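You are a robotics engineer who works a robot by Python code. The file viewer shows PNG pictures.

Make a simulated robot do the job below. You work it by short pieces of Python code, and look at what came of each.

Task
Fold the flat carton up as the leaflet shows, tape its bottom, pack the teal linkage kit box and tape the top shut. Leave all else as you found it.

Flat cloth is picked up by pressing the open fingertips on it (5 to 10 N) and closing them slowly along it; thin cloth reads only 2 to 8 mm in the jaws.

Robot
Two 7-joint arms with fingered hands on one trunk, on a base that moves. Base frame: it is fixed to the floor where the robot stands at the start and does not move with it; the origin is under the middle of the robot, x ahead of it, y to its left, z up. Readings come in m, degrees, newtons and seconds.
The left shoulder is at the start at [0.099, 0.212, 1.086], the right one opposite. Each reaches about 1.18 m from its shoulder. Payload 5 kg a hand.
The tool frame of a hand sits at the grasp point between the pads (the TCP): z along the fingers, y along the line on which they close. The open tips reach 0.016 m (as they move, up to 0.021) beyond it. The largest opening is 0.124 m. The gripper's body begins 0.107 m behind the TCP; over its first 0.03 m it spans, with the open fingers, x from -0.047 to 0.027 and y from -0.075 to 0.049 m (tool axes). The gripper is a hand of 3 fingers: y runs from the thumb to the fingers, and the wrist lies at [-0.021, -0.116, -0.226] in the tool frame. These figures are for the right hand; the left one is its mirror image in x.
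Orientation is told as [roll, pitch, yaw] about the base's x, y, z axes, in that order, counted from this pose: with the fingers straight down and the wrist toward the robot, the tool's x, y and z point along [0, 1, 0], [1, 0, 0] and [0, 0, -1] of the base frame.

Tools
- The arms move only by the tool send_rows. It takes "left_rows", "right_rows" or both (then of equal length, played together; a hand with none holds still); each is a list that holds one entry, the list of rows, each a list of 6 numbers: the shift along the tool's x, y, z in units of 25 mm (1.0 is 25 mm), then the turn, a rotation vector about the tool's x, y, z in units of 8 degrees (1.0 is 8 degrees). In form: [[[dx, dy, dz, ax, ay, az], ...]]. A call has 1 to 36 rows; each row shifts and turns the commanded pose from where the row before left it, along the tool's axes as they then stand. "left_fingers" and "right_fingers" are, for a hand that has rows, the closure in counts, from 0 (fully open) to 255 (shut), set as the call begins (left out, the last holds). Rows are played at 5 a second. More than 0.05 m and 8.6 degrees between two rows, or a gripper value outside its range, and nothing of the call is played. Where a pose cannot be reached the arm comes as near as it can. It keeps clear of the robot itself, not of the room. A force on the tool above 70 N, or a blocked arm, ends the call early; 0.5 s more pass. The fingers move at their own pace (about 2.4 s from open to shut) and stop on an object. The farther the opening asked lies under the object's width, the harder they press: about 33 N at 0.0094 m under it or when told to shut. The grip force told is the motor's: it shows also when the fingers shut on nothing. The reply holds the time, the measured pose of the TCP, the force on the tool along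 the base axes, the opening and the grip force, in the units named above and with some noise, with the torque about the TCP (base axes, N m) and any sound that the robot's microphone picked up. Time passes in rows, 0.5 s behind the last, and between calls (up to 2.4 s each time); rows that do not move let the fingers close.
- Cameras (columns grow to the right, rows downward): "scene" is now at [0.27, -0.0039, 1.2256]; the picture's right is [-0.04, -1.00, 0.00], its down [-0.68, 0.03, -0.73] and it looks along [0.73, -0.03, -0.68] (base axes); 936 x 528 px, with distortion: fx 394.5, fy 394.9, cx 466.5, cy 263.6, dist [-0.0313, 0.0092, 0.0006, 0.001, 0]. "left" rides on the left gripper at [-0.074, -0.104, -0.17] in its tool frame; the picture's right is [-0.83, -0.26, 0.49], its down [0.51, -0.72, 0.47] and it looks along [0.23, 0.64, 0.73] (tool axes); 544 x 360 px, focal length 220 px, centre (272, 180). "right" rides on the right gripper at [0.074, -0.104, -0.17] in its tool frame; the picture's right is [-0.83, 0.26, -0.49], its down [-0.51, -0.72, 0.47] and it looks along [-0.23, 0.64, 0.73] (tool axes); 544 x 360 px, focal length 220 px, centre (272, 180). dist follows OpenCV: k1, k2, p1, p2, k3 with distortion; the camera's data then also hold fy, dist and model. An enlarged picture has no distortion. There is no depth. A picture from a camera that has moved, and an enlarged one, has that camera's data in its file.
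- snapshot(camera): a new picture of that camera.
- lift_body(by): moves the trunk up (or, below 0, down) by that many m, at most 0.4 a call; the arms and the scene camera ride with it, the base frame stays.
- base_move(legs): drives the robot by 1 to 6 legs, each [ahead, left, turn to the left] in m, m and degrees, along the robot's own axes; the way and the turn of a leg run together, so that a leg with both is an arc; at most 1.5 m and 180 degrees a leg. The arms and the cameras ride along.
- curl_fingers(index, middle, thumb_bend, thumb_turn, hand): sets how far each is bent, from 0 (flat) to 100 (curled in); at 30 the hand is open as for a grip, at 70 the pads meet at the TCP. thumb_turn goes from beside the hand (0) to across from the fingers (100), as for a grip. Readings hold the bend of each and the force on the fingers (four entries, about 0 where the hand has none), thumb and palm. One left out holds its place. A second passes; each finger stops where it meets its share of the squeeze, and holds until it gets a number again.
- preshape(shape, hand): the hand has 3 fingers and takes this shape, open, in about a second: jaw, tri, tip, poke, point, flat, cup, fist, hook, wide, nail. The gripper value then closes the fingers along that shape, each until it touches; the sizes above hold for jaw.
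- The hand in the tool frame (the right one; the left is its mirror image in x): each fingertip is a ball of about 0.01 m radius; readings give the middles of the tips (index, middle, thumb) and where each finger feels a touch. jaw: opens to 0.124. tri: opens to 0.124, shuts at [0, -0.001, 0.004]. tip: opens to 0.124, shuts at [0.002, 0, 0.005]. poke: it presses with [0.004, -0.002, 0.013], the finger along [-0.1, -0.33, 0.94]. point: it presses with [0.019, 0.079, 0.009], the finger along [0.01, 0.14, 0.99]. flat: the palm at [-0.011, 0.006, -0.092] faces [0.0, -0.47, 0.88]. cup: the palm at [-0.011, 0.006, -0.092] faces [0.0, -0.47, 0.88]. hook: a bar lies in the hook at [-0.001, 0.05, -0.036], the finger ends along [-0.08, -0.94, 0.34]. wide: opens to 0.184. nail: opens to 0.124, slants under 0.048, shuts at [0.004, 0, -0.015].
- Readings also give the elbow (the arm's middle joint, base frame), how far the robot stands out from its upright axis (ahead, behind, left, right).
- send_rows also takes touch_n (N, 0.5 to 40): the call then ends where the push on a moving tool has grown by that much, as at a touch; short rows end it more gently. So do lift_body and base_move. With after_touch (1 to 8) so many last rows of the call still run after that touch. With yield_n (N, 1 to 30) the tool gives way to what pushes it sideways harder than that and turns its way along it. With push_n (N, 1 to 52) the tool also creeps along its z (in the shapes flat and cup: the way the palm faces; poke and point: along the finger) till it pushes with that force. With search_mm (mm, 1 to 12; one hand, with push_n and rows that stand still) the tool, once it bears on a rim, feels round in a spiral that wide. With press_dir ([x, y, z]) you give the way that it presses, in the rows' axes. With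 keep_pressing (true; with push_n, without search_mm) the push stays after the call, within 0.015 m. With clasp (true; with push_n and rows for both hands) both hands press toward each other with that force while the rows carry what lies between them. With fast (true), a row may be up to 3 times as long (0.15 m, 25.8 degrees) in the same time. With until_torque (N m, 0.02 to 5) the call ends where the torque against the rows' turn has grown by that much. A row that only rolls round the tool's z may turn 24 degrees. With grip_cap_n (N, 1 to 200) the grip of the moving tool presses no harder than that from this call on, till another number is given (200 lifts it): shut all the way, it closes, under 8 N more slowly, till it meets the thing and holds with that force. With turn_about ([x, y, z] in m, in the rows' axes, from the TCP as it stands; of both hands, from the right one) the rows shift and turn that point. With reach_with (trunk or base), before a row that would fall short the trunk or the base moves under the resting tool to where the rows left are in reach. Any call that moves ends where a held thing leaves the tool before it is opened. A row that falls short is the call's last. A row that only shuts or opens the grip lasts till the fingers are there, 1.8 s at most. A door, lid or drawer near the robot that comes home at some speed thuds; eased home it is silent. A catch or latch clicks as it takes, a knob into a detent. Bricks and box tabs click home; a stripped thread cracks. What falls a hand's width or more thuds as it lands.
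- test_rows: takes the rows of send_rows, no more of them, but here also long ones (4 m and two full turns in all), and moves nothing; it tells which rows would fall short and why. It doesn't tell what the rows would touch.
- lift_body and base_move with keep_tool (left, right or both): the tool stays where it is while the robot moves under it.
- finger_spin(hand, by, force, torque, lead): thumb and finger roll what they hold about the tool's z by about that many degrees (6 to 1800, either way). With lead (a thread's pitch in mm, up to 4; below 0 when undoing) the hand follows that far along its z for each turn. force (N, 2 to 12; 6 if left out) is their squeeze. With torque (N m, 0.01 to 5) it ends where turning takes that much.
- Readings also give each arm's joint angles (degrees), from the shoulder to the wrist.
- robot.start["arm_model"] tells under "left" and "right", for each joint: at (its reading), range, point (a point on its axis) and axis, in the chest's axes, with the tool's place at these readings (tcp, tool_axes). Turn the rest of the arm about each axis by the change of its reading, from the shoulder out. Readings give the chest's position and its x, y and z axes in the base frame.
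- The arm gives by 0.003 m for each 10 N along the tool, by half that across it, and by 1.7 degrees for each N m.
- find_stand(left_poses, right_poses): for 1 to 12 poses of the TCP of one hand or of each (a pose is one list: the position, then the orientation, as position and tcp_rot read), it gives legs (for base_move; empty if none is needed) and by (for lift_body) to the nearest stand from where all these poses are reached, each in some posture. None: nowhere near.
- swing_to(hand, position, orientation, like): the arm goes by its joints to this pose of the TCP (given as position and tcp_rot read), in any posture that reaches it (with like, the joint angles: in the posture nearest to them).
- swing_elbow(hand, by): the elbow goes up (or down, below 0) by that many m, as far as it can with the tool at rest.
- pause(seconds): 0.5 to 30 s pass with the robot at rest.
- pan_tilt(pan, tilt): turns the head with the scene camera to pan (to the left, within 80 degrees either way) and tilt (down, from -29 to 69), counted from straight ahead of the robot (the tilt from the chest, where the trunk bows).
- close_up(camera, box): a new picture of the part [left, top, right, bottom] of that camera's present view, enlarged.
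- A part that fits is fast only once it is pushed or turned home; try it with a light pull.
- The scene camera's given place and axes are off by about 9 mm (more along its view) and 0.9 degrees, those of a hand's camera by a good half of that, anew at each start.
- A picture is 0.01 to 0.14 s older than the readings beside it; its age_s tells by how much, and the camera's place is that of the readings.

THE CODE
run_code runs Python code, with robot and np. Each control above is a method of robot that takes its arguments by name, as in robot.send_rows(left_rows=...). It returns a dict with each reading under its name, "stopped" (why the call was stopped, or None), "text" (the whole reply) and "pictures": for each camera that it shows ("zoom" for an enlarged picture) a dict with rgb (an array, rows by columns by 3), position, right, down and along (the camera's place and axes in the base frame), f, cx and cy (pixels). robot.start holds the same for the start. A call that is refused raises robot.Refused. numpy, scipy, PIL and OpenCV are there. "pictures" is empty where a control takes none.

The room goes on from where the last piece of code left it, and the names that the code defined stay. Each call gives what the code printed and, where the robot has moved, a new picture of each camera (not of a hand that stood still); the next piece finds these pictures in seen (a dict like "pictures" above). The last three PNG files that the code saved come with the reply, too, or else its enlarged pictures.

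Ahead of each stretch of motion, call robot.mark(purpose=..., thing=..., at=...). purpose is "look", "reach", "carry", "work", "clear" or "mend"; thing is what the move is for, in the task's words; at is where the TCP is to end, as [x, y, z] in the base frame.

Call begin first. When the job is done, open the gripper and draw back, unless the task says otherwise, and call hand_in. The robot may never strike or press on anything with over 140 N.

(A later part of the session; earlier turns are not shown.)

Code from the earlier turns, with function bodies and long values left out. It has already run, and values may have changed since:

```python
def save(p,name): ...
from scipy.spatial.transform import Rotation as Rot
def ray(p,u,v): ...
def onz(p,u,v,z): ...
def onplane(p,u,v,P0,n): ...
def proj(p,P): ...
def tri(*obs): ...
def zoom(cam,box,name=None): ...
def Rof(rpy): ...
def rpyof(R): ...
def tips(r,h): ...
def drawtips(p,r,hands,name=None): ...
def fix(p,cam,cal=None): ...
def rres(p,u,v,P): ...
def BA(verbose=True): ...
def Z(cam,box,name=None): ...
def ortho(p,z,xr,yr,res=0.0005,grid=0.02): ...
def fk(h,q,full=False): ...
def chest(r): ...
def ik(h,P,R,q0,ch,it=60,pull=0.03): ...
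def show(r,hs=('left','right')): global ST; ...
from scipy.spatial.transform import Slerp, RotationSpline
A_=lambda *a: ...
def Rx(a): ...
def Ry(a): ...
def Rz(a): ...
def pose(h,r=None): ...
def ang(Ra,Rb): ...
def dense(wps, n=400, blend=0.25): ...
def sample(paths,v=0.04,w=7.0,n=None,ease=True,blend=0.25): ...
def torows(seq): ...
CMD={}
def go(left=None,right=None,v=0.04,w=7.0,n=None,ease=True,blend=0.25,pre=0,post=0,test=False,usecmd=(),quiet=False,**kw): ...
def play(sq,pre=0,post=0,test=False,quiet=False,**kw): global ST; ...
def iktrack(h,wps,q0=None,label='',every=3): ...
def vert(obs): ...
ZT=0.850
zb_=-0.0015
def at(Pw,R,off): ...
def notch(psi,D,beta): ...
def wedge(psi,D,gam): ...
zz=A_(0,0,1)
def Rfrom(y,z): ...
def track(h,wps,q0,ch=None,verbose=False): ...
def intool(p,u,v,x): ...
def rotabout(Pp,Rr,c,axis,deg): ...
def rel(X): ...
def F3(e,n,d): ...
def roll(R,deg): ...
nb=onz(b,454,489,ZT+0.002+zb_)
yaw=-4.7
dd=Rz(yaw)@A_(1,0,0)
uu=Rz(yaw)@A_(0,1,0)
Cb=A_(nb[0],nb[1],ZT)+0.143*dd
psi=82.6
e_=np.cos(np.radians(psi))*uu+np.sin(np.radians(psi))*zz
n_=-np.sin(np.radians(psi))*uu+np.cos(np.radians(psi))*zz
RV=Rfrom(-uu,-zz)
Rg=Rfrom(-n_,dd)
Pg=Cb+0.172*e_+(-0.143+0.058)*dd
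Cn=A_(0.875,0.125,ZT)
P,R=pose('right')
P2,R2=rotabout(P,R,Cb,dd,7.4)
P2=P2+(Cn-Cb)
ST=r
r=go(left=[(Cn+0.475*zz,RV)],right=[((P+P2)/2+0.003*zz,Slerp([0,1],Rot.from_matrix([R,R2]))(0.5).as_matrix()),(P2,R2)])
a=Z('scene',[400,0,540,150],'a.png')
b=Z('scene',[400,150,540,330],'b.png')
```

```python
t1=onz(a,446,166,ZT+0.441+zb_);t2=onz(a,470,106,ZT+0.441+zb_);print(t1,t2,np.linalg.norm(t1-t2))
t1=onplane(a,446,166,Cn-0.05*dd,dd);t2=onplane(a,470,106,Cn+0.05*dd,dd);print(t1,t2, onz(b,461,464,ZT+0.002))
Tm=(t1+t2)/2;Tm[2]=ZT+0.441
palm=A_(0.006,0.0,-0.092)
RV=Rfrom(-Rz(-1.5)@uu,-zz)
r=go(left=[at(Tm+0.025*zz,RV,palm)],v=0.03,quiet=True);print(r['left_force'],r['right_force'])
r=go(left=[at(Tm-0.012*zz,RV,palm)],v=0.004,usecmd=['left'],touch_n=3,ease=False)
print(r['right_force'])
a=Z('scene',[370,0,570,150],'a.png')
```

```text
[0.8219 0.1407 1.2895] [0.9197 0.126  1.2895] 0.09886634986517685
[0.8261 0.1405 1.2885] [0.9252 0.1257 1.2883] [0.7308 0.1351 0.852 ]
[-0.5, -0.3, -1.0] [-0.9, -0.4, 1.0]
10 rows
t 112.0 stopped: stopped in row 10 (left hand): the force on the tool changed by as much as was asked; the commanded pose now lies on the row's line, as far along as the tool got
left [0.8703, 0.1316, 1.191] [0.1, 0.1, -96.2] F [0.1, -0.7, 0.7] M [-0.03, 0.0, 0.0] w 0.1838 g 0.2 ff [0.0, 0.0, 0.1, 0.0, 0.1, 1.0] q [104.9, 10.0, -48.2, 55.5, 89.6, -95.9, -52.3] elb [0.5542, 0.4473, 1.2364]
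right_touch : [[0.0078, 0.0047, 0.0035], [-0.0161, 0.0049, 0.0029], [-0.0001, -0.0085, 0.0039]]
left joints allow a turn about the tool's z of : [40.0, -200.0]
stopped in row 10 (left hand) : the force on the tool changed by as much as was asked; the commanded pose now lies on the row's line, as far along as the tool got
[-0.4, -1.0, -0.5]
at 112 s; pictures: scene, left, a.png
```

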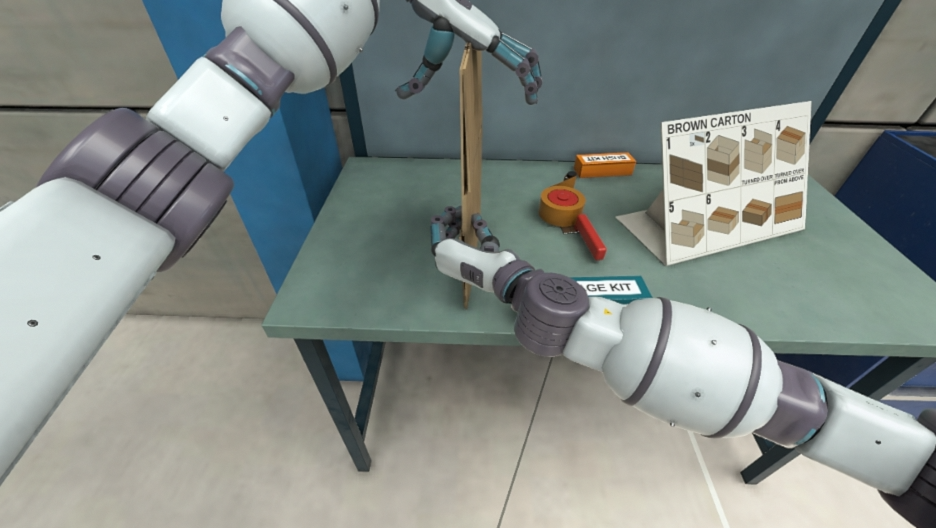

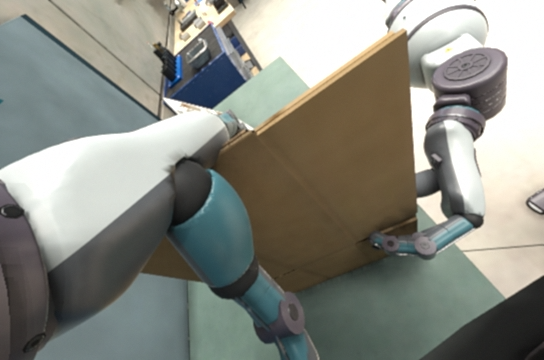

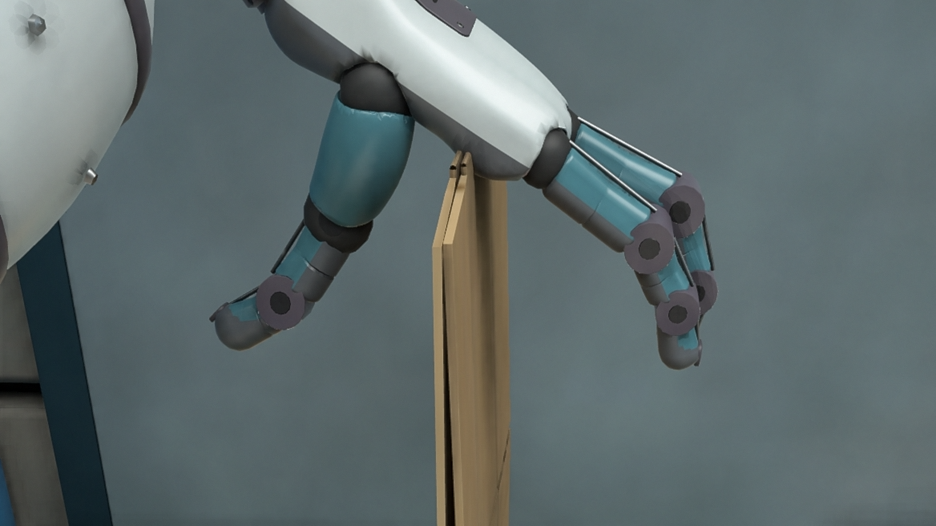

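```python
P,R=pose('left');ct=A_(0.006,0.0,-0.1);Ct=P+R@ct;print(Ct)
robot.mark(purpose='work',thing='flat carton',at=list(P-[0,0,0.17]))
P2,R2=rotabout(P,R,Ct,dd,-15)
r=go(left=[(P2-0.0025*zz,R2)],w=5,post=2);print(r['right_force'],r['right_finger forces'])
a=Z('scene',[370,0,570,150],'a.png')
```

```text
[0.8761 0.1308 1.291 ]
7 rows
t 113.5 stopped: None
left [0.868, 0.107, 1.1925] [0.5, -15.2, -96.2] F [0.0, 0.4, 2.1] M [0.05, -0.01, 0.02] w 0.1838 g 0.1 ff [0.0, 0.0, 0.0, 0.1, 0.1, 2.3] q [99.3, 10.3, -41.0, 57.6, 95.0, -89.8, -53.8] elb [0.5444, 0.4525, 1.1927]
left_mean force : [0.12, -0.18, 2.47]
right_mean force : [-0.57, -0.17, -0.5]
right_touch : [[0.0068, 0.0052, 0.0039], [-0.0153, 0.0042, 0.0033], [0.0001, -0.0083, 0.0041]]
left joints allow a turn about the tool's z of : [40.0, -210.0]
[-0.1, 0.5, -0.4] [21.4, 9.3, 0.1, 0.0, 30.3, 0.1]
at 114 s; pictures: scene, left, a.png
```

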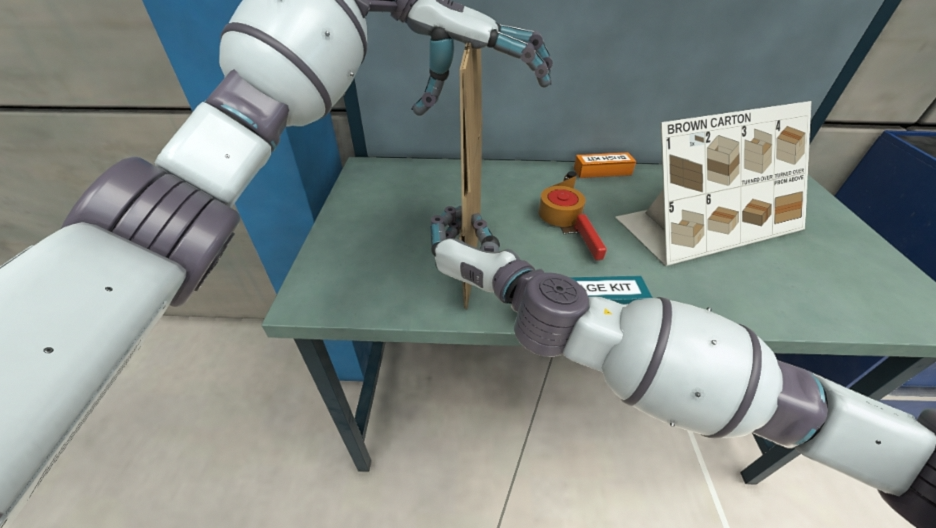

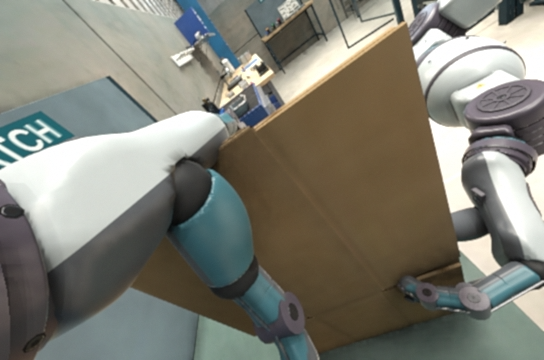

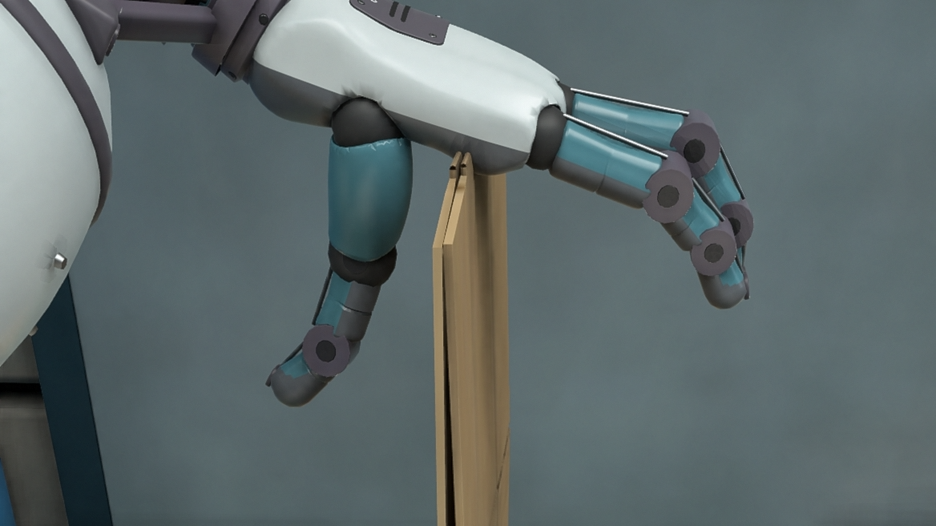

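```python
P,R=CMD['left']
r=go(left=[(P-0.0015*zz,R)],usecmd=['left'],n=1,quiet=True)
robot.mark(purpose='clear',thing='flat carton',at=list(pose('right')[0]-0.1*dd))
P,R=pose('right')
r=go(right=[(P-0.10*dd-0.02*uu+0.0*zz,R)],pre=3,v=0.03,right_fingers=60);print(r['left_force'])
P,R=CMD['left']
robot.mark(purpose='work',thing='flat carton',at=list(P-[0,0,0.16]))
r=go(left=[(P-0.03*zz,R)],usecmd=['left'],v=0.004,post=3,ease=False,touch_n=40)
a=Z('scene',[370,0,570,150],'a.png')
```

```text
9 rows
t 118.5 stopped: None
right [0.6876, 0.1231, 1.0213] [-89.8, -0.3, 85.2] F [-0.3, 0.0, 0.2] M [0.0, 0.03, 0.03] w 0.0958 g 0.1 ff [0.0, 0.0, 0.0, 0.0, 0.0, 0.0] q [57.5, 50.5, -63.7, 131.0, -30.0, -38.5, -9.3] elb [0.278, -0.3801, 1.0193]
right joints allow a turn about the tool's z of : [250.0, -170.0]
[-1.1, -0.1, 3.9]
11 rows
t 120.7 stopped: stopped in row 9 (left hand): the force on the tool changed by as much as was asked; the commanded pose now lies on the row's line, as far along as the tool got
left [0.8689, 0.1075, 1.1869] [0.2, -14.2, -96.1] F [-0.3, 0.0, -0.4] M [0.03, -0.05, 0.01] w 0.1838 g 0.0 ff [0.1, 0.0, 0.0, 0.1, 0.0, 0.0] q [99.1, 10.1, -40.8, 57.4, 94.2, -90.3, -54.0] elb [0.5472, 0.4515, 1.19]
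left joints allow a turn about the tool's z of : [40.0, -210.0]
stopped in row 9 (left hand) : the force on the tool changed by as much as was asked; the commanded pose now lies on the row's line, as far along as the tool got
at 121 s; pictures: scene, right, left, a.png
```

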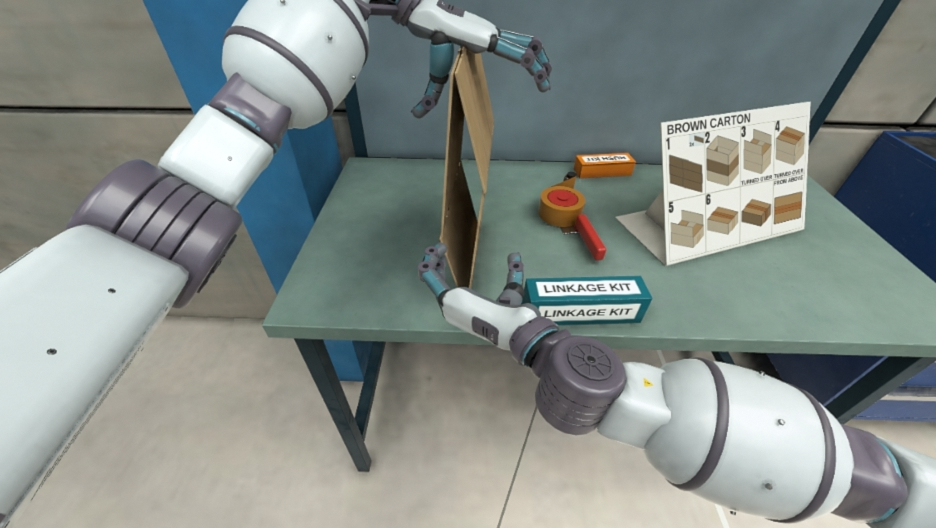

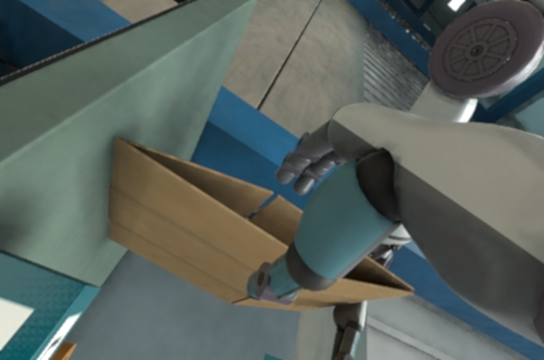

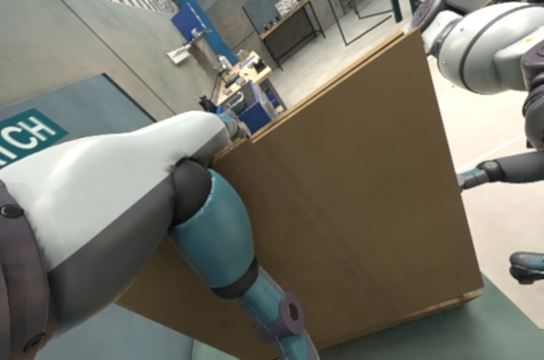

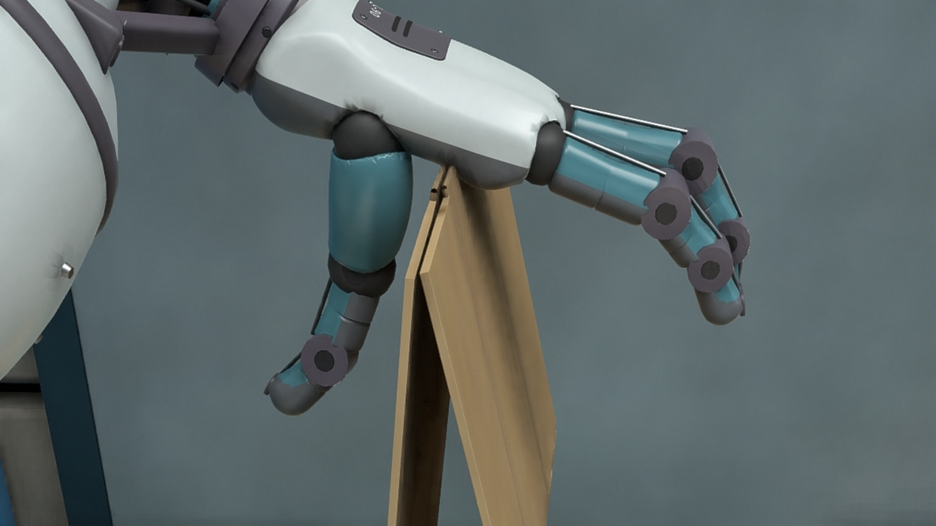

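```python
a=Z('scene',[370,0,570,150],'a.png');b=Z('scene',[370,130,570,320],'b.png');l=Z('left',[100,0,544,360],'c.png')
```

```text
at 121 s; pictures: a.png, b.png, c.png
```

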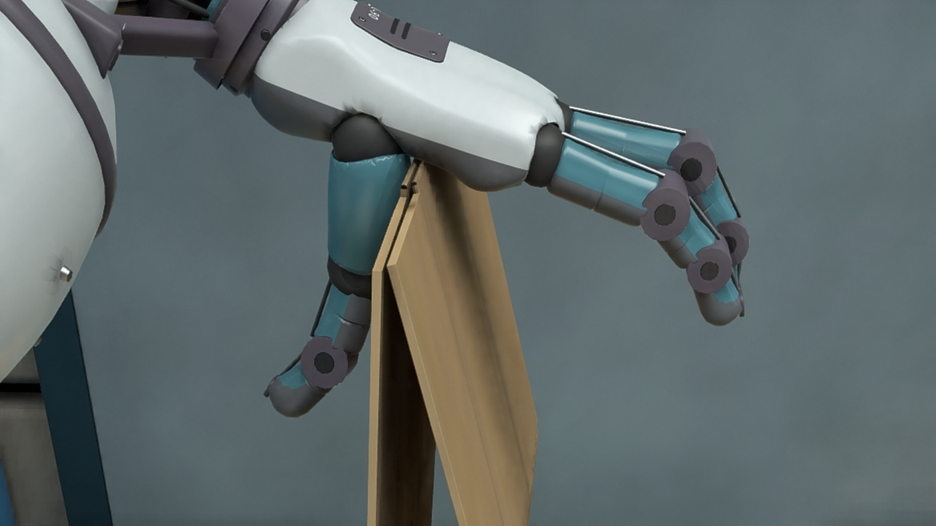

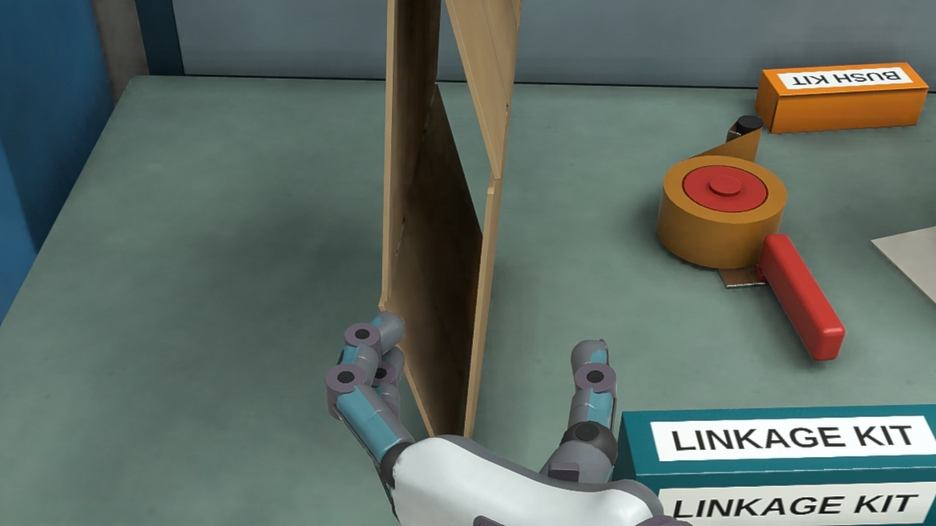

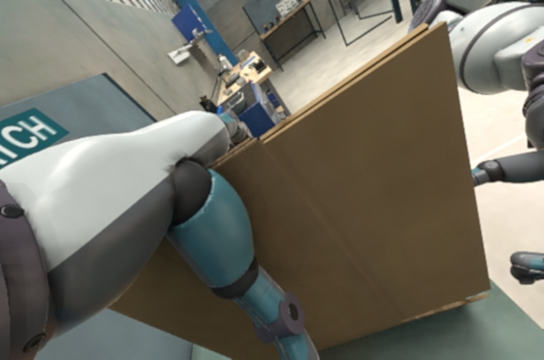

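```python
P,R=pose('left');ct=A_(0.006,-0.015,-0.105);Ct=P+R@ct;print(Ct)
P2,R2=rotabout(P,R,Ct,dd,10)
r=go(left=[(P2-0.062*zz,R2)],v=0.008,post=3)
a=Z('scene',[350,0,590,320],'a.png')
```

```text
[0.8788 0.147  1.285 ]
14 rows
t 124.6 stopped: None
left [0.8699, 0.1253, 1.1198] [-0.1, -4.5, -96.3] F [0.0, 1.0, 1.5] M [0.05, -0.02, 0.02] w 0.1837 g 0.1 ff [0.0, 0.0, 0.1, 0.1, 2.0, 2.5] q [97.5, 10.7, -45.5, 57.9, 88.4, -91.7, -55.1] elb [0.5448, 0.455, 1.1772]
left_mean force : [-0.07, 0.46, 1.11]
left_touch : [None, None, [-0.0086, -0.0258, -0.0875]]
right_mean force : [0.11, -0.29, -0.06]
left joints allow a turn about the tool's z of : [40.0, -210.0]
at 125 s; pictures: scene, left, a.png
```

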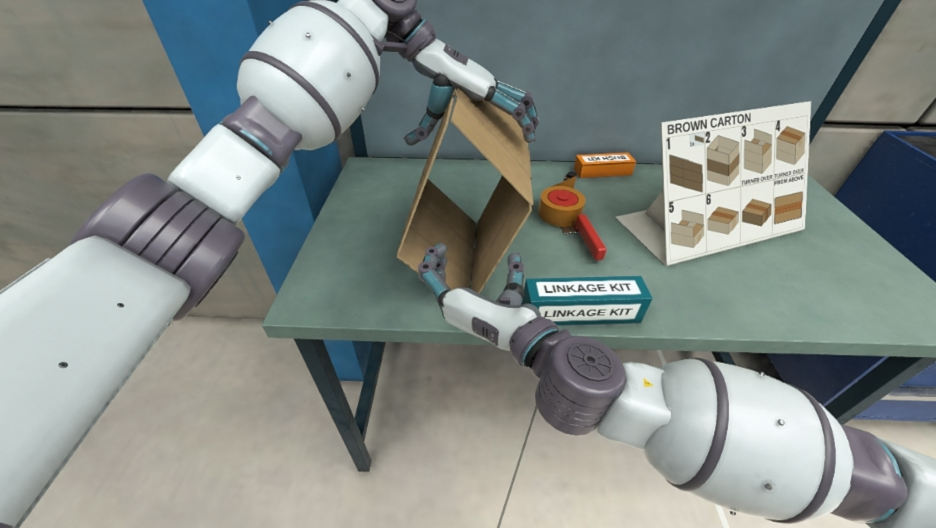

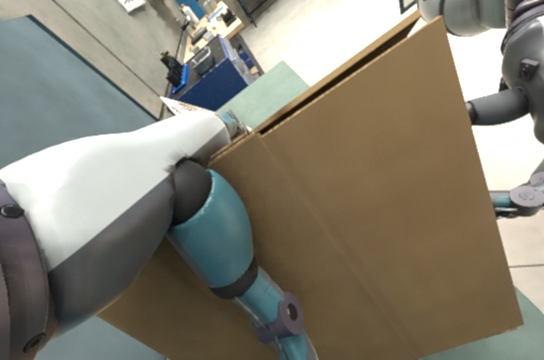

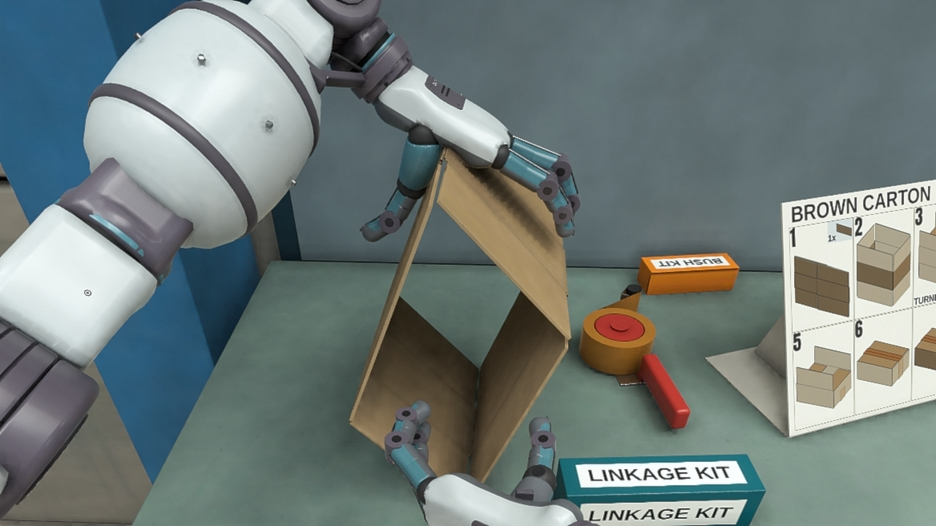

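```python
yaw=-6.3;dd=Rz(yaw)@A_(1,0,0);uu=Rz(yaw)@A_(0,1,0)
Cn=A_(0.874,0.121,ZT);ct=A_(0.006,-0.016,-0.099)
P,R=pose('left');print(P+R@ct)
def vee(D,psi,tilt):
    return at(Cn+D*(np.cos(np.radians(psi))*uu+np.sin(np.radians(psi))*zz),rotabout(zz,RV,zz,dd,-tilt)[1],ct)
wl=[vee(0.338,80,13),vee(0.335,67,26),vee(0.333,54.5,38)]
go(left=wl,test=True)
robot.mark(purpose='work',thing='carton',at=list(wl[-1][0]))
r=go(left=wl,v=0.014,w=4,post=2)
a=Z('scene',[290,60,590,330],'a.png')
```

```text
[0.8786 0.1482 1.2172]
7 rows: every row is in reach
left fingertips at the last pose, as now bent (base frame): [[0.867, 0.174, 1.128], [0.891, 0.17, 1.128], [0.893, 0.333, 1.003]]
15 rows
t 127.7 stopped: None
left [0.8821, 0.2421, 1.052] [0.3, -38.0, -96.3] F [0.4, 0.4, -0.3] M [-0.03, -0.02, -0.01] w 0.184 g 0.1 ff [0.0, 0.0, 0.0, 0.0, 0.5, 0.0] q [83.1, 17.8, -28.5, 51.6, 109.0, -90.1, -75.7] elb [0.4928, 0.523, 1.081]
left_mean force : [0.62, 0.43, -0.2]
left_touch : [None, None, [0.0004, -0.038, -0.0689]]
right_mean force : [-0.07, 0.1, 0.26]
left joints allow a turn about the tool's z of : [40.0, -240.0]
at 128 s; pictures: scene, left, a.png
```

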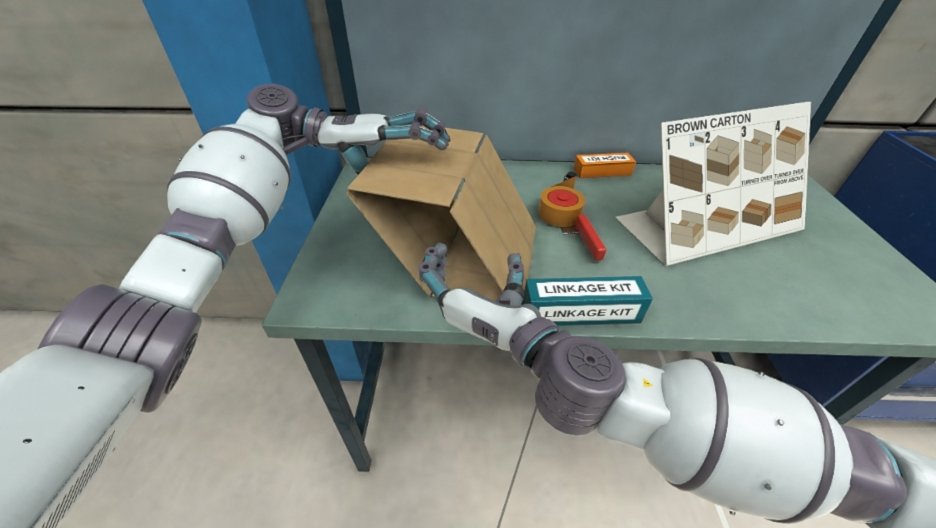

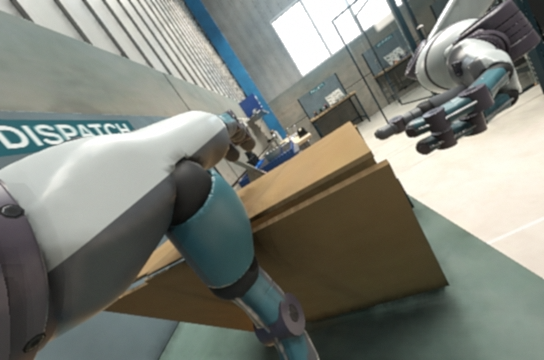

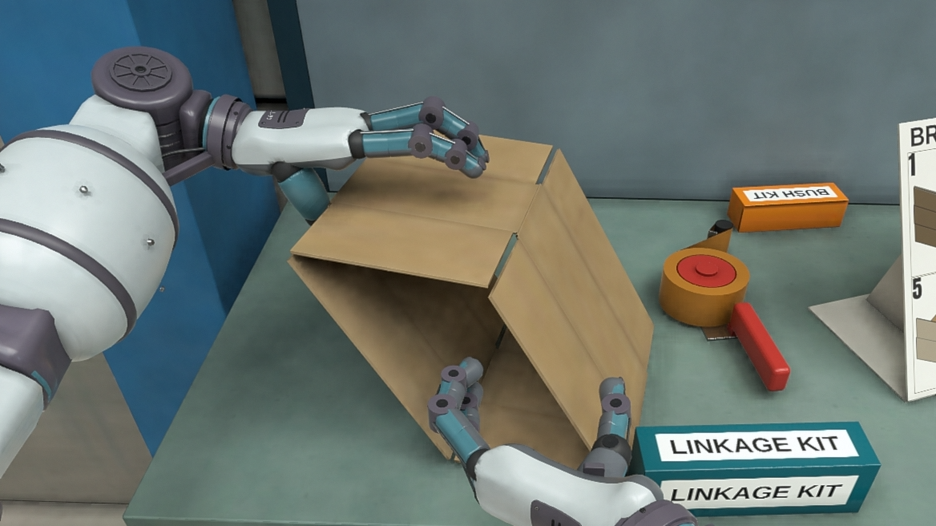

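```python
b=Z('right',[0,0,544,360],'b.png');c=Z('left',[230,90,470,320],'c.png');a=Z('scene',[330,110,560,325],'a.png')
```

```text
at 128 s; pictures: b.png, c.png, a.png
```

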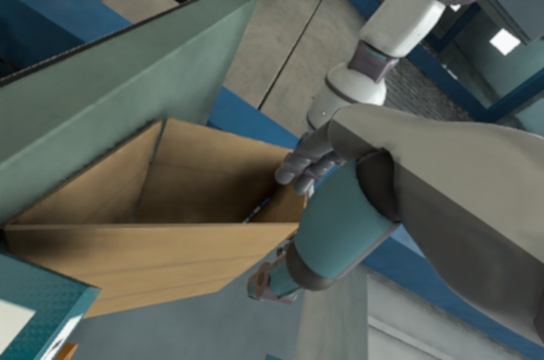

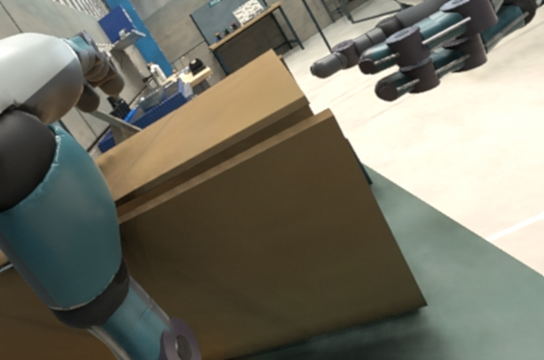

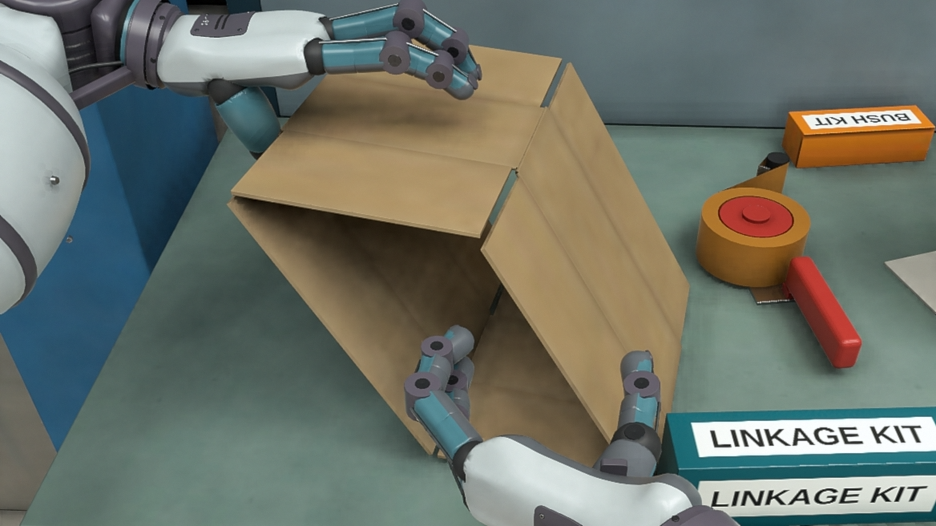

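```python
Dn=tri((a,432,455),(b,168,118),(c,425,304));An=tri((a,227,204),(c,331,112));Bn=tri((a,481,237),(c,273,51))
print('Dn',Dn,'An',An,'Bn',Bn)
Cf=onz(a,690,285,ZT+0.004);print('Cf',Cf,'Cn',onz(b,3,228,ZT+0.004),'Bf',onz(a,561,58,Bn[0][2]))
Bf=onz(a,561,58,Bn[0][2]);v_=Bf-Bn[0];print('yaw',np.degrees(np.arctan2(v_[1],v_[0])),np.linalg.norm(v_))
v_=An[0]-Bn[0];print('yaw2',np.degrees(np.arctan2(-v_[0],v_[1])))
v_=An[0]-Dn[0];print('theta',np.degrees(np.arcsin(v_[2]/np.linalg.norm(v_))),np.linalg.norm(v_))
Ss=fix(seen['scene'],'scene');print('teal',onz(a,668,413,0.9185))
```

```text
Dn (array([0.7602, 0.2082, 0.8622]), [0.0009, 0.0007, 0.0013]) An (array([0.795 , 0.3353, 1.0809]), [0.0009, 0.0009]) Bn (array([0.7517, 0.1642, 1.0794]), [0.0006, 0.0006])
Cf [ 0.9866 -0.0439  0.854 ] Cn [0.7104 0.0365 0.854 ] Bf [1.0161 0.0916 1.0794]
yaw -15.354142353162002 0.2741276921222728
yaw2 -14.189146509862091
theta 58.92508104025843 0.25538878990459535
teal [0.7439 0.0243 0.9185]
at 128 s; pictures: none, as the robot has not moved
```

```python
yaw=-14.8;dd=Rz(yaw)@A_(1,0,0);uu=Rz(yaw)@A_(0,1,0)
Ch=A_(0.849,-0.002,0.853);th=59.5
def walldir(th): return np.cos(np.radians(th))*uu+np.sin(np.radians(th))*zz
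def inward(th): return np.sin(np.radians(th))*uu-np.cos(np.radians(th))*zz
sg=0.175
PgR=Ch+sg*walldir(th)-0.083*dd;RgR=Rfrom(inward(th),dd)
PgL=PgR+0.18*uu;RgL=Rfrom(-inward(th),dd)
def twohand(mid,yw,pitch,th):
    # mid: midpoint of the TCPs; pitch 0 = tube axis level, 90 = hands pointing down; th: corner angle
    Q=Rz(yw)@Ry(pitch);X,U,Zv=Q.T
    inw=np.sin(np.radians(th))*U-np.cos(np.radians(th))*Zv
    return (mid+0.09*U,Rfrom(-inw,X)),(mid-0.09*U,Rfrom(inw,X))
mid0=(PgR+PgL)/2;print(mid0)
seq=[twohand(mid0,yaw,0,th),twohand(A_(0.82,0.22,1.05),-12,0,85),twohand(A_(0.82,0.22,1.10),-10,45,95),twohand(A_(0.87,0.21,1.09),-8,90,95),twohand(A_(0.87,0.21,1.075),-8,90,110)]
P,R=pose('left')
wl=[(P+0.05*uu+0.05*zz,R),(PgL-0.05*dd+0.12*uu+0.12*zz,Slerp([0,1],Rot.from_matrix([R,RgL]))(0.55).as_matrix()),(PgL-0.11*dd,RgL),(PgL,RgL)]
track('left',[(P,R)]+wl+[s[0] for s in seq[1:]],ST['left_joint angles'])
wr=[(PgR-0.10*dd,RgR),(PgR,RgR)]
track('right',[pose('right')]+wr+[s[1] for s in seq[1:]],ST['right_joint angles'])
go(left=wl,test=True);go(right=wr+[s[1] for s in seq[1:]],test=True);
```

```text
[0.8144 0.1921 1.0038]
left err 0.000 margin [63. 28. 78. 30. 52. 15. 32.] q0 [ 84.  19. -30.  52. 111. -89. -76.] qN [ 107.   21.  -69.   46.  110. -100.  -89.] elb [0.49 0.53 1.08] [0.54 0.53 1.24]
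right err 0.000 margin [ 72.  53.  77.  12.  72.  37. 124.] q0 [ 55.  50. -61. 131. -29. -38. -11.] qN [ 98.  33. -63.  82.  86. -71. -19.] elb [ 0.27 -0.38  1.01] [ 0.49 -0.26  1.19]
20 rows: every row is in reach
left fingertips at the last pose, as now bent (base frame): [[0.795, 0.195, 1.048], [0.799, 0.205, 1.069], [0.84, 0.369, 0.951]]
28 rows: every row is in reach
right fingertips at the last pose, as now bent (base frame): [[0.877, 0.176, 1.07], [0.899, 0.164, 1.07], [0.831, 0.07, 1.071]]
at 128 s; pictures: scene
```

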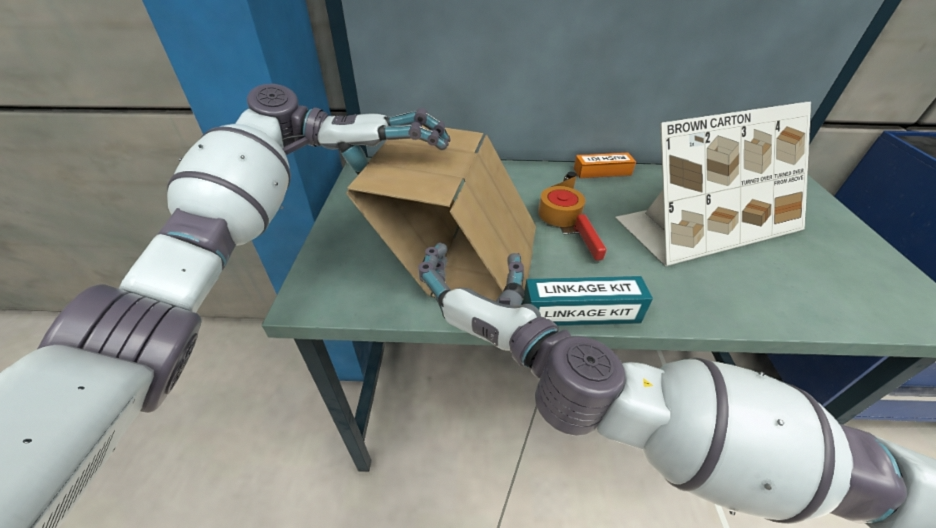

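```python
robot.mark(purpose='reach',thing='right long flap of the carton',at=list(PgR))
r=go(right=[(PgR-0.095*dd,RgR),(PgR,RgR)],v=0.025,right_fingers=110,quiet=True);print(r['right_force'],r['right_finger forces'])
a=Z('scene',[400,170,560,320],'a.png')
```

```text
[-1.3, -0.2, -0.2] [0.0, 0.0, 0.0, 0.0, 0.0, 0.1]
at 130 s; pictures: scene, right, a.png
```

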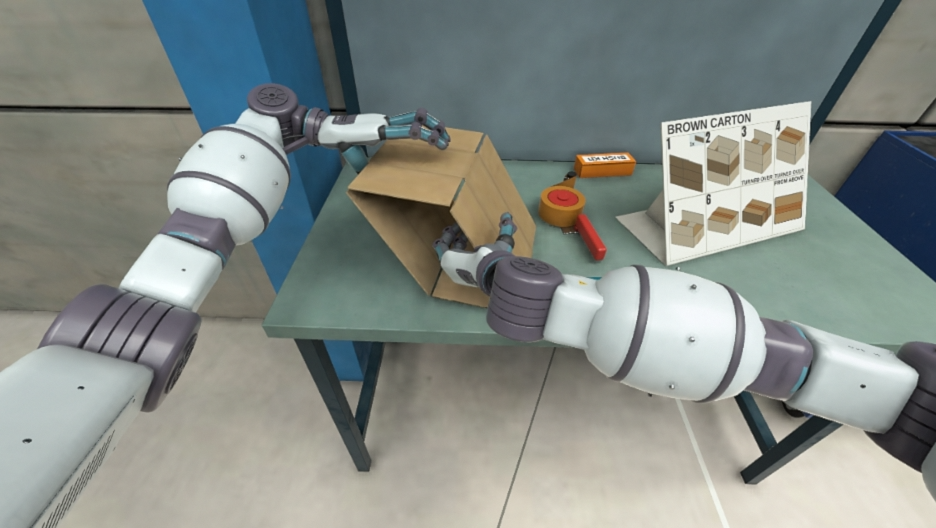

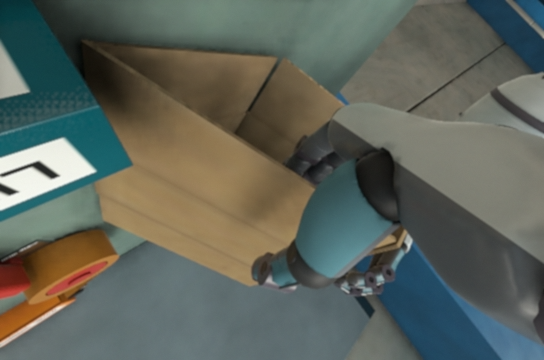

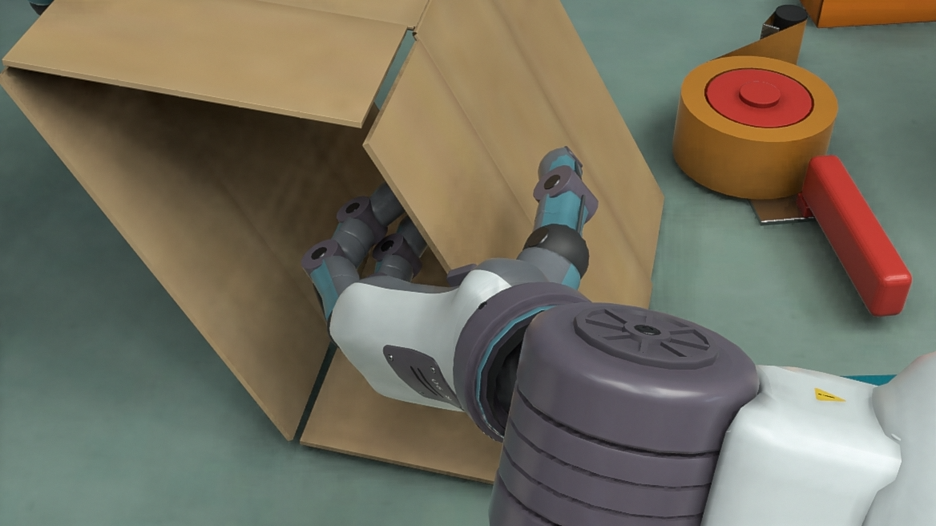

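```python
robot.mark(purpose='work',thing='carton',at=list(PgR))
r=robot.send_rows(right_rows=[[[0]*6]*2],right_fingers=255);show(r,['right']);print(r['left_force'],r['left_finger forces'])
def handpts(h,c=0,wide=False):
    f=c/255;s=1 if h=='right' else -1;pts=[]
    for x in (0.009,-0.016):
        tip=A_(x,0.071-0.061*f,0.004);dip=A_(x,0.08-0.05*f,-0.016+0.012*f);pip=A_(x,0.078-0.03*f,-0.05+0.018*f);mcp=A_(x,0.042,-0.088)
        if wide: tip=A_(x,0.101,-0.018);dip=A_(x,0.102,-0.04);pip=A_(x,0.088,-0.07)
        pts+=[(tip,0.01),(dip,0.011),(pip,0.012),((pip+mcp)/2,0.011),(mcp,0.014)]
    tip=A_(0,-0.072+0.061*f,0.002);ip=A_(0,-0.066+0.04*f,-0.026+0.008*f);mp=A_(0,-0.051+0.015*f,-0.066+0.006*f)
    if wide: tip=A_(0,-0.103,-0.02);ip=A_(0,-0.082,-0.035);mp=A_(0,-0.055,-0.068)
    pts+=[(tip,0.011),(ip,0.012),(mp,0.014),(A_(0,-0.035,-0.095),0.018)]
    for y,z in ((0.025,-0.105),(0.0,-0.12),(-0.03,-0.135)):
        for x in (-0.025,0.005): pts.append((A_(x,y,z),0.02))
    pts+=[(A_(-0.015,-0.06,-0.16),0.038),(A_(-0.021,-0.116,-0.226),0.065),(A_(0.074,-0.104,-0.17),0.02),(A_(0.04,-0.09,-0.17),0.012)]
    return np.array([p*[s,1,1] for p,_ in pts]),np.array([r for _,r in pts])
def rectdist(X,rect):
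    o,a,b=rect;w=X-o;s=np.clip(w@a/(a@a),0,1);t=np.clip(w@b/(b@b),0,1);return np.linalg.norm(w-np.outer(s,a)-np.outer(t,b),axis=1)
def clear(h,wps,rects,c=0,wide=False,label=''):
    hp,hr=handpts(h,c,wide);out=[]
    for P,R in sample({h:wps},v=0.015,w=4,ease=False)[h]:
        X=P+hp@R.T;d=np.min([rectdist(X,r_)-hr for r_ in rects],0);out.append((round(d.min(),3),int(d.argmin())))
    print(label,out)
def boxrects(o,a,b,c):
    o,a,b,c=map(np.array,(o,a,b,c));return [(o,a,b),(o+c,a,b),(o,a,c),(o+b,a,c),(o,b,c),(o+a,b,c)]
TABLE=(A_(0.70,-0.9,ZT),A_(0.65,0,0),A_(0,1.42,0))
TEAL=boxrects(A_(0.687,-0.193,ZT),A_(0.057,0,0),A_(0,0.219,0),A_(0,0,0.069))
o=Ch-0.143*dd;tube=[(o,0.286*dd,0.18*uu),(o,0.286*dd,0.26*walldir(th)),(o+0.18*uu,0.286*dd,0.26*walldir(th)),(o+0.26*walldir(th),0.286*dd,0.18*uu)]
P,R=pose('left')
wl0=[(P+0.06*uu+0.05*zz,R)]
wl=[(PgL-0.09*dd+0.11*uu+0.11*zz,Slerp([0,1],Rot.from_matrix([R,RgL]))(0.55).as_matrix()),(PgL-0.11*dd,RgL),(PgL,RgL)]
clear('left',[(P,R)]+wl0,tube+[TABLE],wide=True)
clear('left',wl0+wl,tube+[TABLE],c=110)
```

```text
t 133.6 stopped: None
right [0.792, 0.1053, 1.0047] [-89.6, 30.1, 75.2] F [1.7, 1.4, 0.0] M [0.03, 0.06, 0.04] w 0.0 g 33.1 ff [22.4, 9.7, 0.0, 0.0, 30.8, 0.0] q [77.3, 43.3, -74.9, 119.9, -3.6, -57.5, -41.1] elb [0.3868, -0.3341, 1.072]
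left_mean force : [0.21, 0.34, -0.04]
right_mean force : [0.12, 0.37, -0.18]
right_touch : [[0.007, -0.0027, 0.0049], [-0.0147, -0.0017, 0.0019], [-0.0004, -0.0057, 0.0046]]
right joints allow a turn about the tool's z of : [250.0, -150.0]
[-0.1, 0.4, 0.3] [0.0, 0.0, 0.0, 0.0, 0.0, 0.0]
 [(np.float64(0.003), 12), (np.float64(0.013), 12), (np.float64(0.024), 12), (np.float64(0.036), 12), (np.float64(0.047), 11), (np.float64(0.056), 11), (np.float64(0.065), 11)]
 [(np.float64(0.016), 10), (np.float64(0.026), 10), (np.float64(0.035), 10), (np.float64(0.043), 0), (np.float64(0.044), 0), (np.float64(0.045), 0), (np.float64(0.046), 0), (np.float64(0.047), 0), (np.float64(0.049), 0), (np.float64(0.05), 0), (np.float64(0.052), 0), (np.float64(0.053), 0), (np.float64(0.055), 0), (np.float64(0.057), 0), (np.float64(0.058), 0), (np.float64(0.053), 0), (np.float64(0.046), 0), (np.float64(0.041), 0), (np.float64(0.039), 0), (np.float64(0.035), 5), (np.float64(0.033), 5), (np.float64(0.033), 5), (np.float64(0.036), 5), (np.float64(0.04), 5), (np.float64(0.045), 5), (np.float64(0.049), 5), (np.float64(0.044), 5), (np.float64(0.034), 5), (np.float64(0.027), 6), (np.float64(0.02), 6), (np.float64(0.019), 6), (np.float64(0.017), 7), (np.float64(0.014), 7), (np.float64(0.014), 7)]
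at 134 s; pictures: scene, right
```

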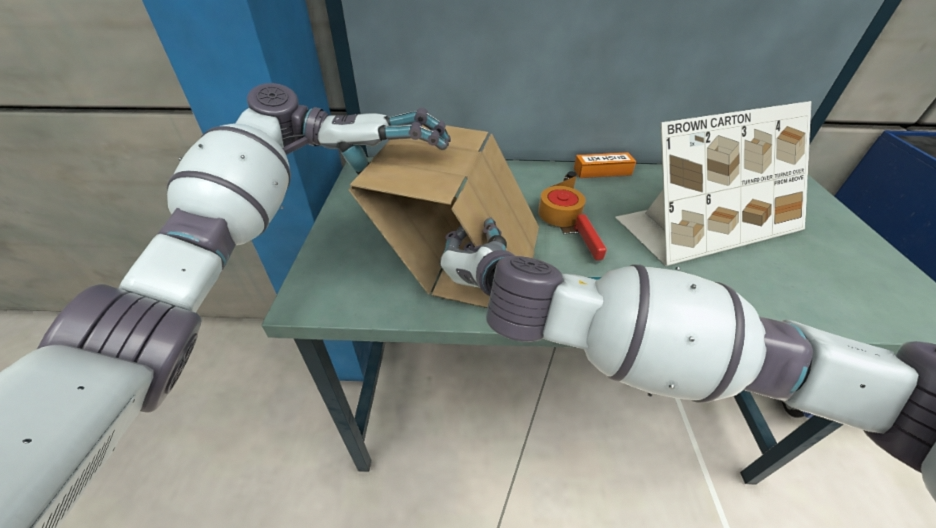

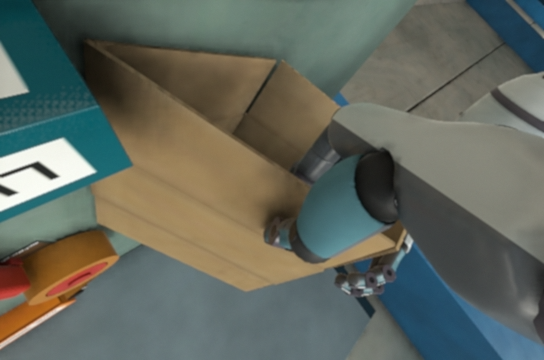

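```python
def clear(h,wps,rects,c=0,wide=False,label='',full=False):
    hp,hr=handpts(h,c,wide);out=[]
    for P,R in sample({h:wps},v=0.015,w=4,ease=False)[h]:
        X=P+hp@R.T;d=np.min([rectdist(X,r_)-hr for r_ in rects],0);out.append((int(d.min()*1000),int(d.argmin())))
    print(label,' '.join('%d(%d)'%o for o in out) if full else 'min mm %d at pt %d step %d/%d'%(min(out)+(out.index(min(out)),len(out))))
PgL=pose('right')[0]+0.18*uu-0.003*inward(th)
robot.mark(purpose='reach',thing='left long flap of the carton',at=list(PgL))
P,R=pose('left')
r=go(left=[(P+0.07*uu+0.06*zz-0.01*dd,R)],quiet=True)
r=robot.preshape(shape='jaw',hand='left');ST=r
wl=[(PgL-0.09*dd+0.11*uu+0.11*zz,Slerp([0,1],Rot.from_matrix([R,RgL]))(0.55).as_matrix()),(PgL-0.11*dd,RgL),(PgL-0.075*dd,RgL)]
r=go(left=wl,left_fingers=110)
a=Z('scene',[330,150,530,320],'a.png')
print(proj(a,PgL-0.06*dd))
```

```text
16 rows
t 139.8 stopped: None
left [0.7623, 0.2962, 1.0086] [90.0, -30.9, -104.8] F [0.5, 0.1, -0.1] M [0.0, 0.01, 0.02] w 0.0699 g 0.1 ff [0.0, 0.1, 0.1, 0.0, 0.0, 0.1] q [28.3, 13.1, -1.7, 109.6, 103.8, -38.9, -138.5] elb [0.157, 0.4974, 0.8207]
right_touch : [[0.0078, -0.0021, 0.0052], [-0.0165, -0.0021, 0.0039], [-0.0008, -0.0044, 0.0037]]
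left joints allow a turn about the tool's z of : [240.0, -100.0]
[306.8424 257.2837]
at 140 s; pictures: scene, left, a.png
```

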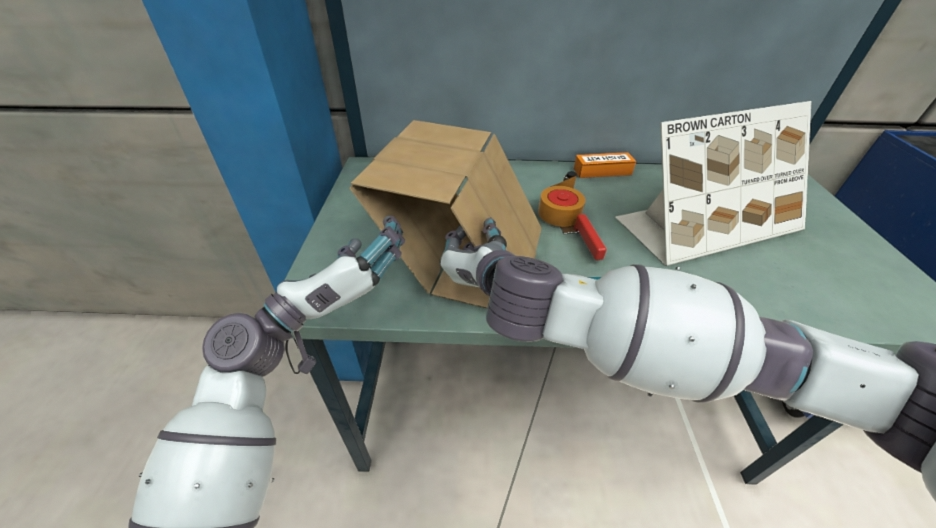

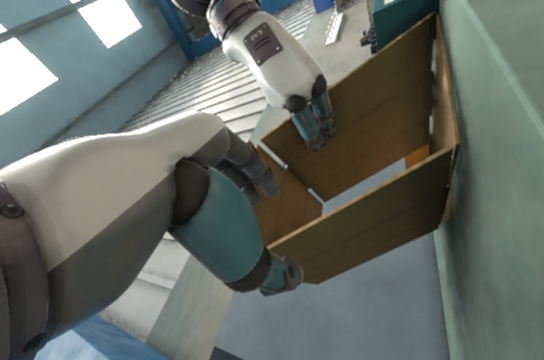

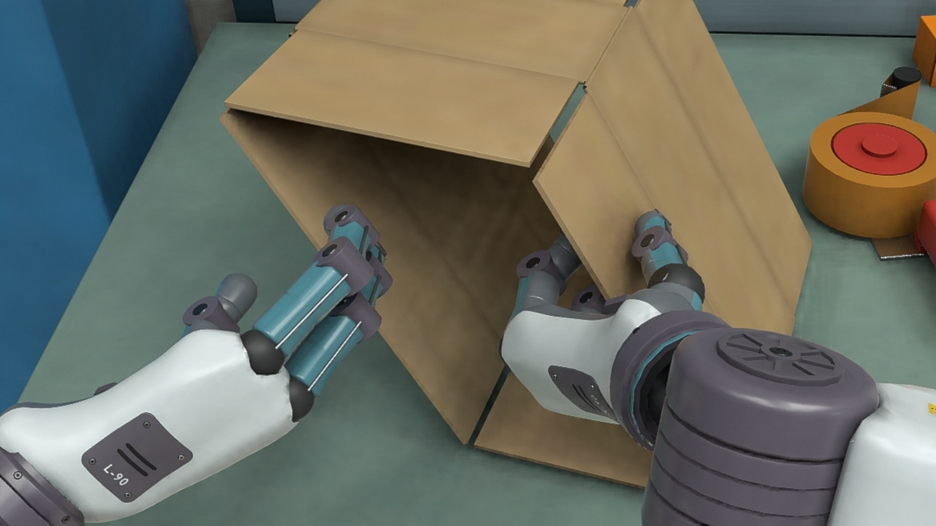

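```python
PgL=PgL-0.005*inward(th)-0.002*uu-0.003*dd
r=go(left=[(PgL,RgL)],v=0.025,quiet=True);print(r['left_force'],r['left_finger forces'])
robot.mark(purpose='work',thing='carton',at=list(PgL))
r=robot.send_rows(left_rows=[[[0]*6]*2],left_fingers=255);show(r)
a=Z('scene',[330,100,560,320],'a.png')
```

```text
[0.1, 0.8, -1.0] [0.0, 0.1, 0.1, 0.0, 0.1, 0.1]
t 144.4 stopped: None
left [0.8343, 0.2724, 1.0077] [89.7, -30.4, -104.9] F [0.2, 3.0, -0.1] M [-0.16, -0.01, 0.0] w 0.0 g 33.0 ff [22.9, 7.1, 0.0, 0.0, 31.4, 0.0] q [36.9, 12.8, -6.4, 99.7, 105.8, -36.9, -142.0] elb [0.2277, 0.496, 0.8341]
right [0.7919, 0.1051, 1.0049] [-89.9, 30.2, 75.1] F [0.4, -0.7, 0.8] M [0.05, 0.0, 0.01] w 0.0 g 32.8 ff [22.8, 8.9, 0.0, 0.0, 32.3, 0.0] q [77.3, 43.3, -74.9, 119.9, -3.7, -57.5, -41.0] elb [0.3868, -0.3341, 1.072]
left_mean force : [0.02, 0.29, 0.08]
left_touch : [[-0.0094, -0.0012, 0.0041], [0.0144, -0.0011, 0.0032], [-0.0005, -0.0058, 0.0026]]
right_mean force : [0.43, 0.72, 0.04]
right_touch : [[0.0085, -0.0019, 0.0047], [-0.0162, -0.0008, 0.0039], [-0.0012, -0.0044, 0.0042]]
left joints allow a turn about the tool's z of : [260.0, -100.0]
at 144 s; pictures: scene, left, a.png
```

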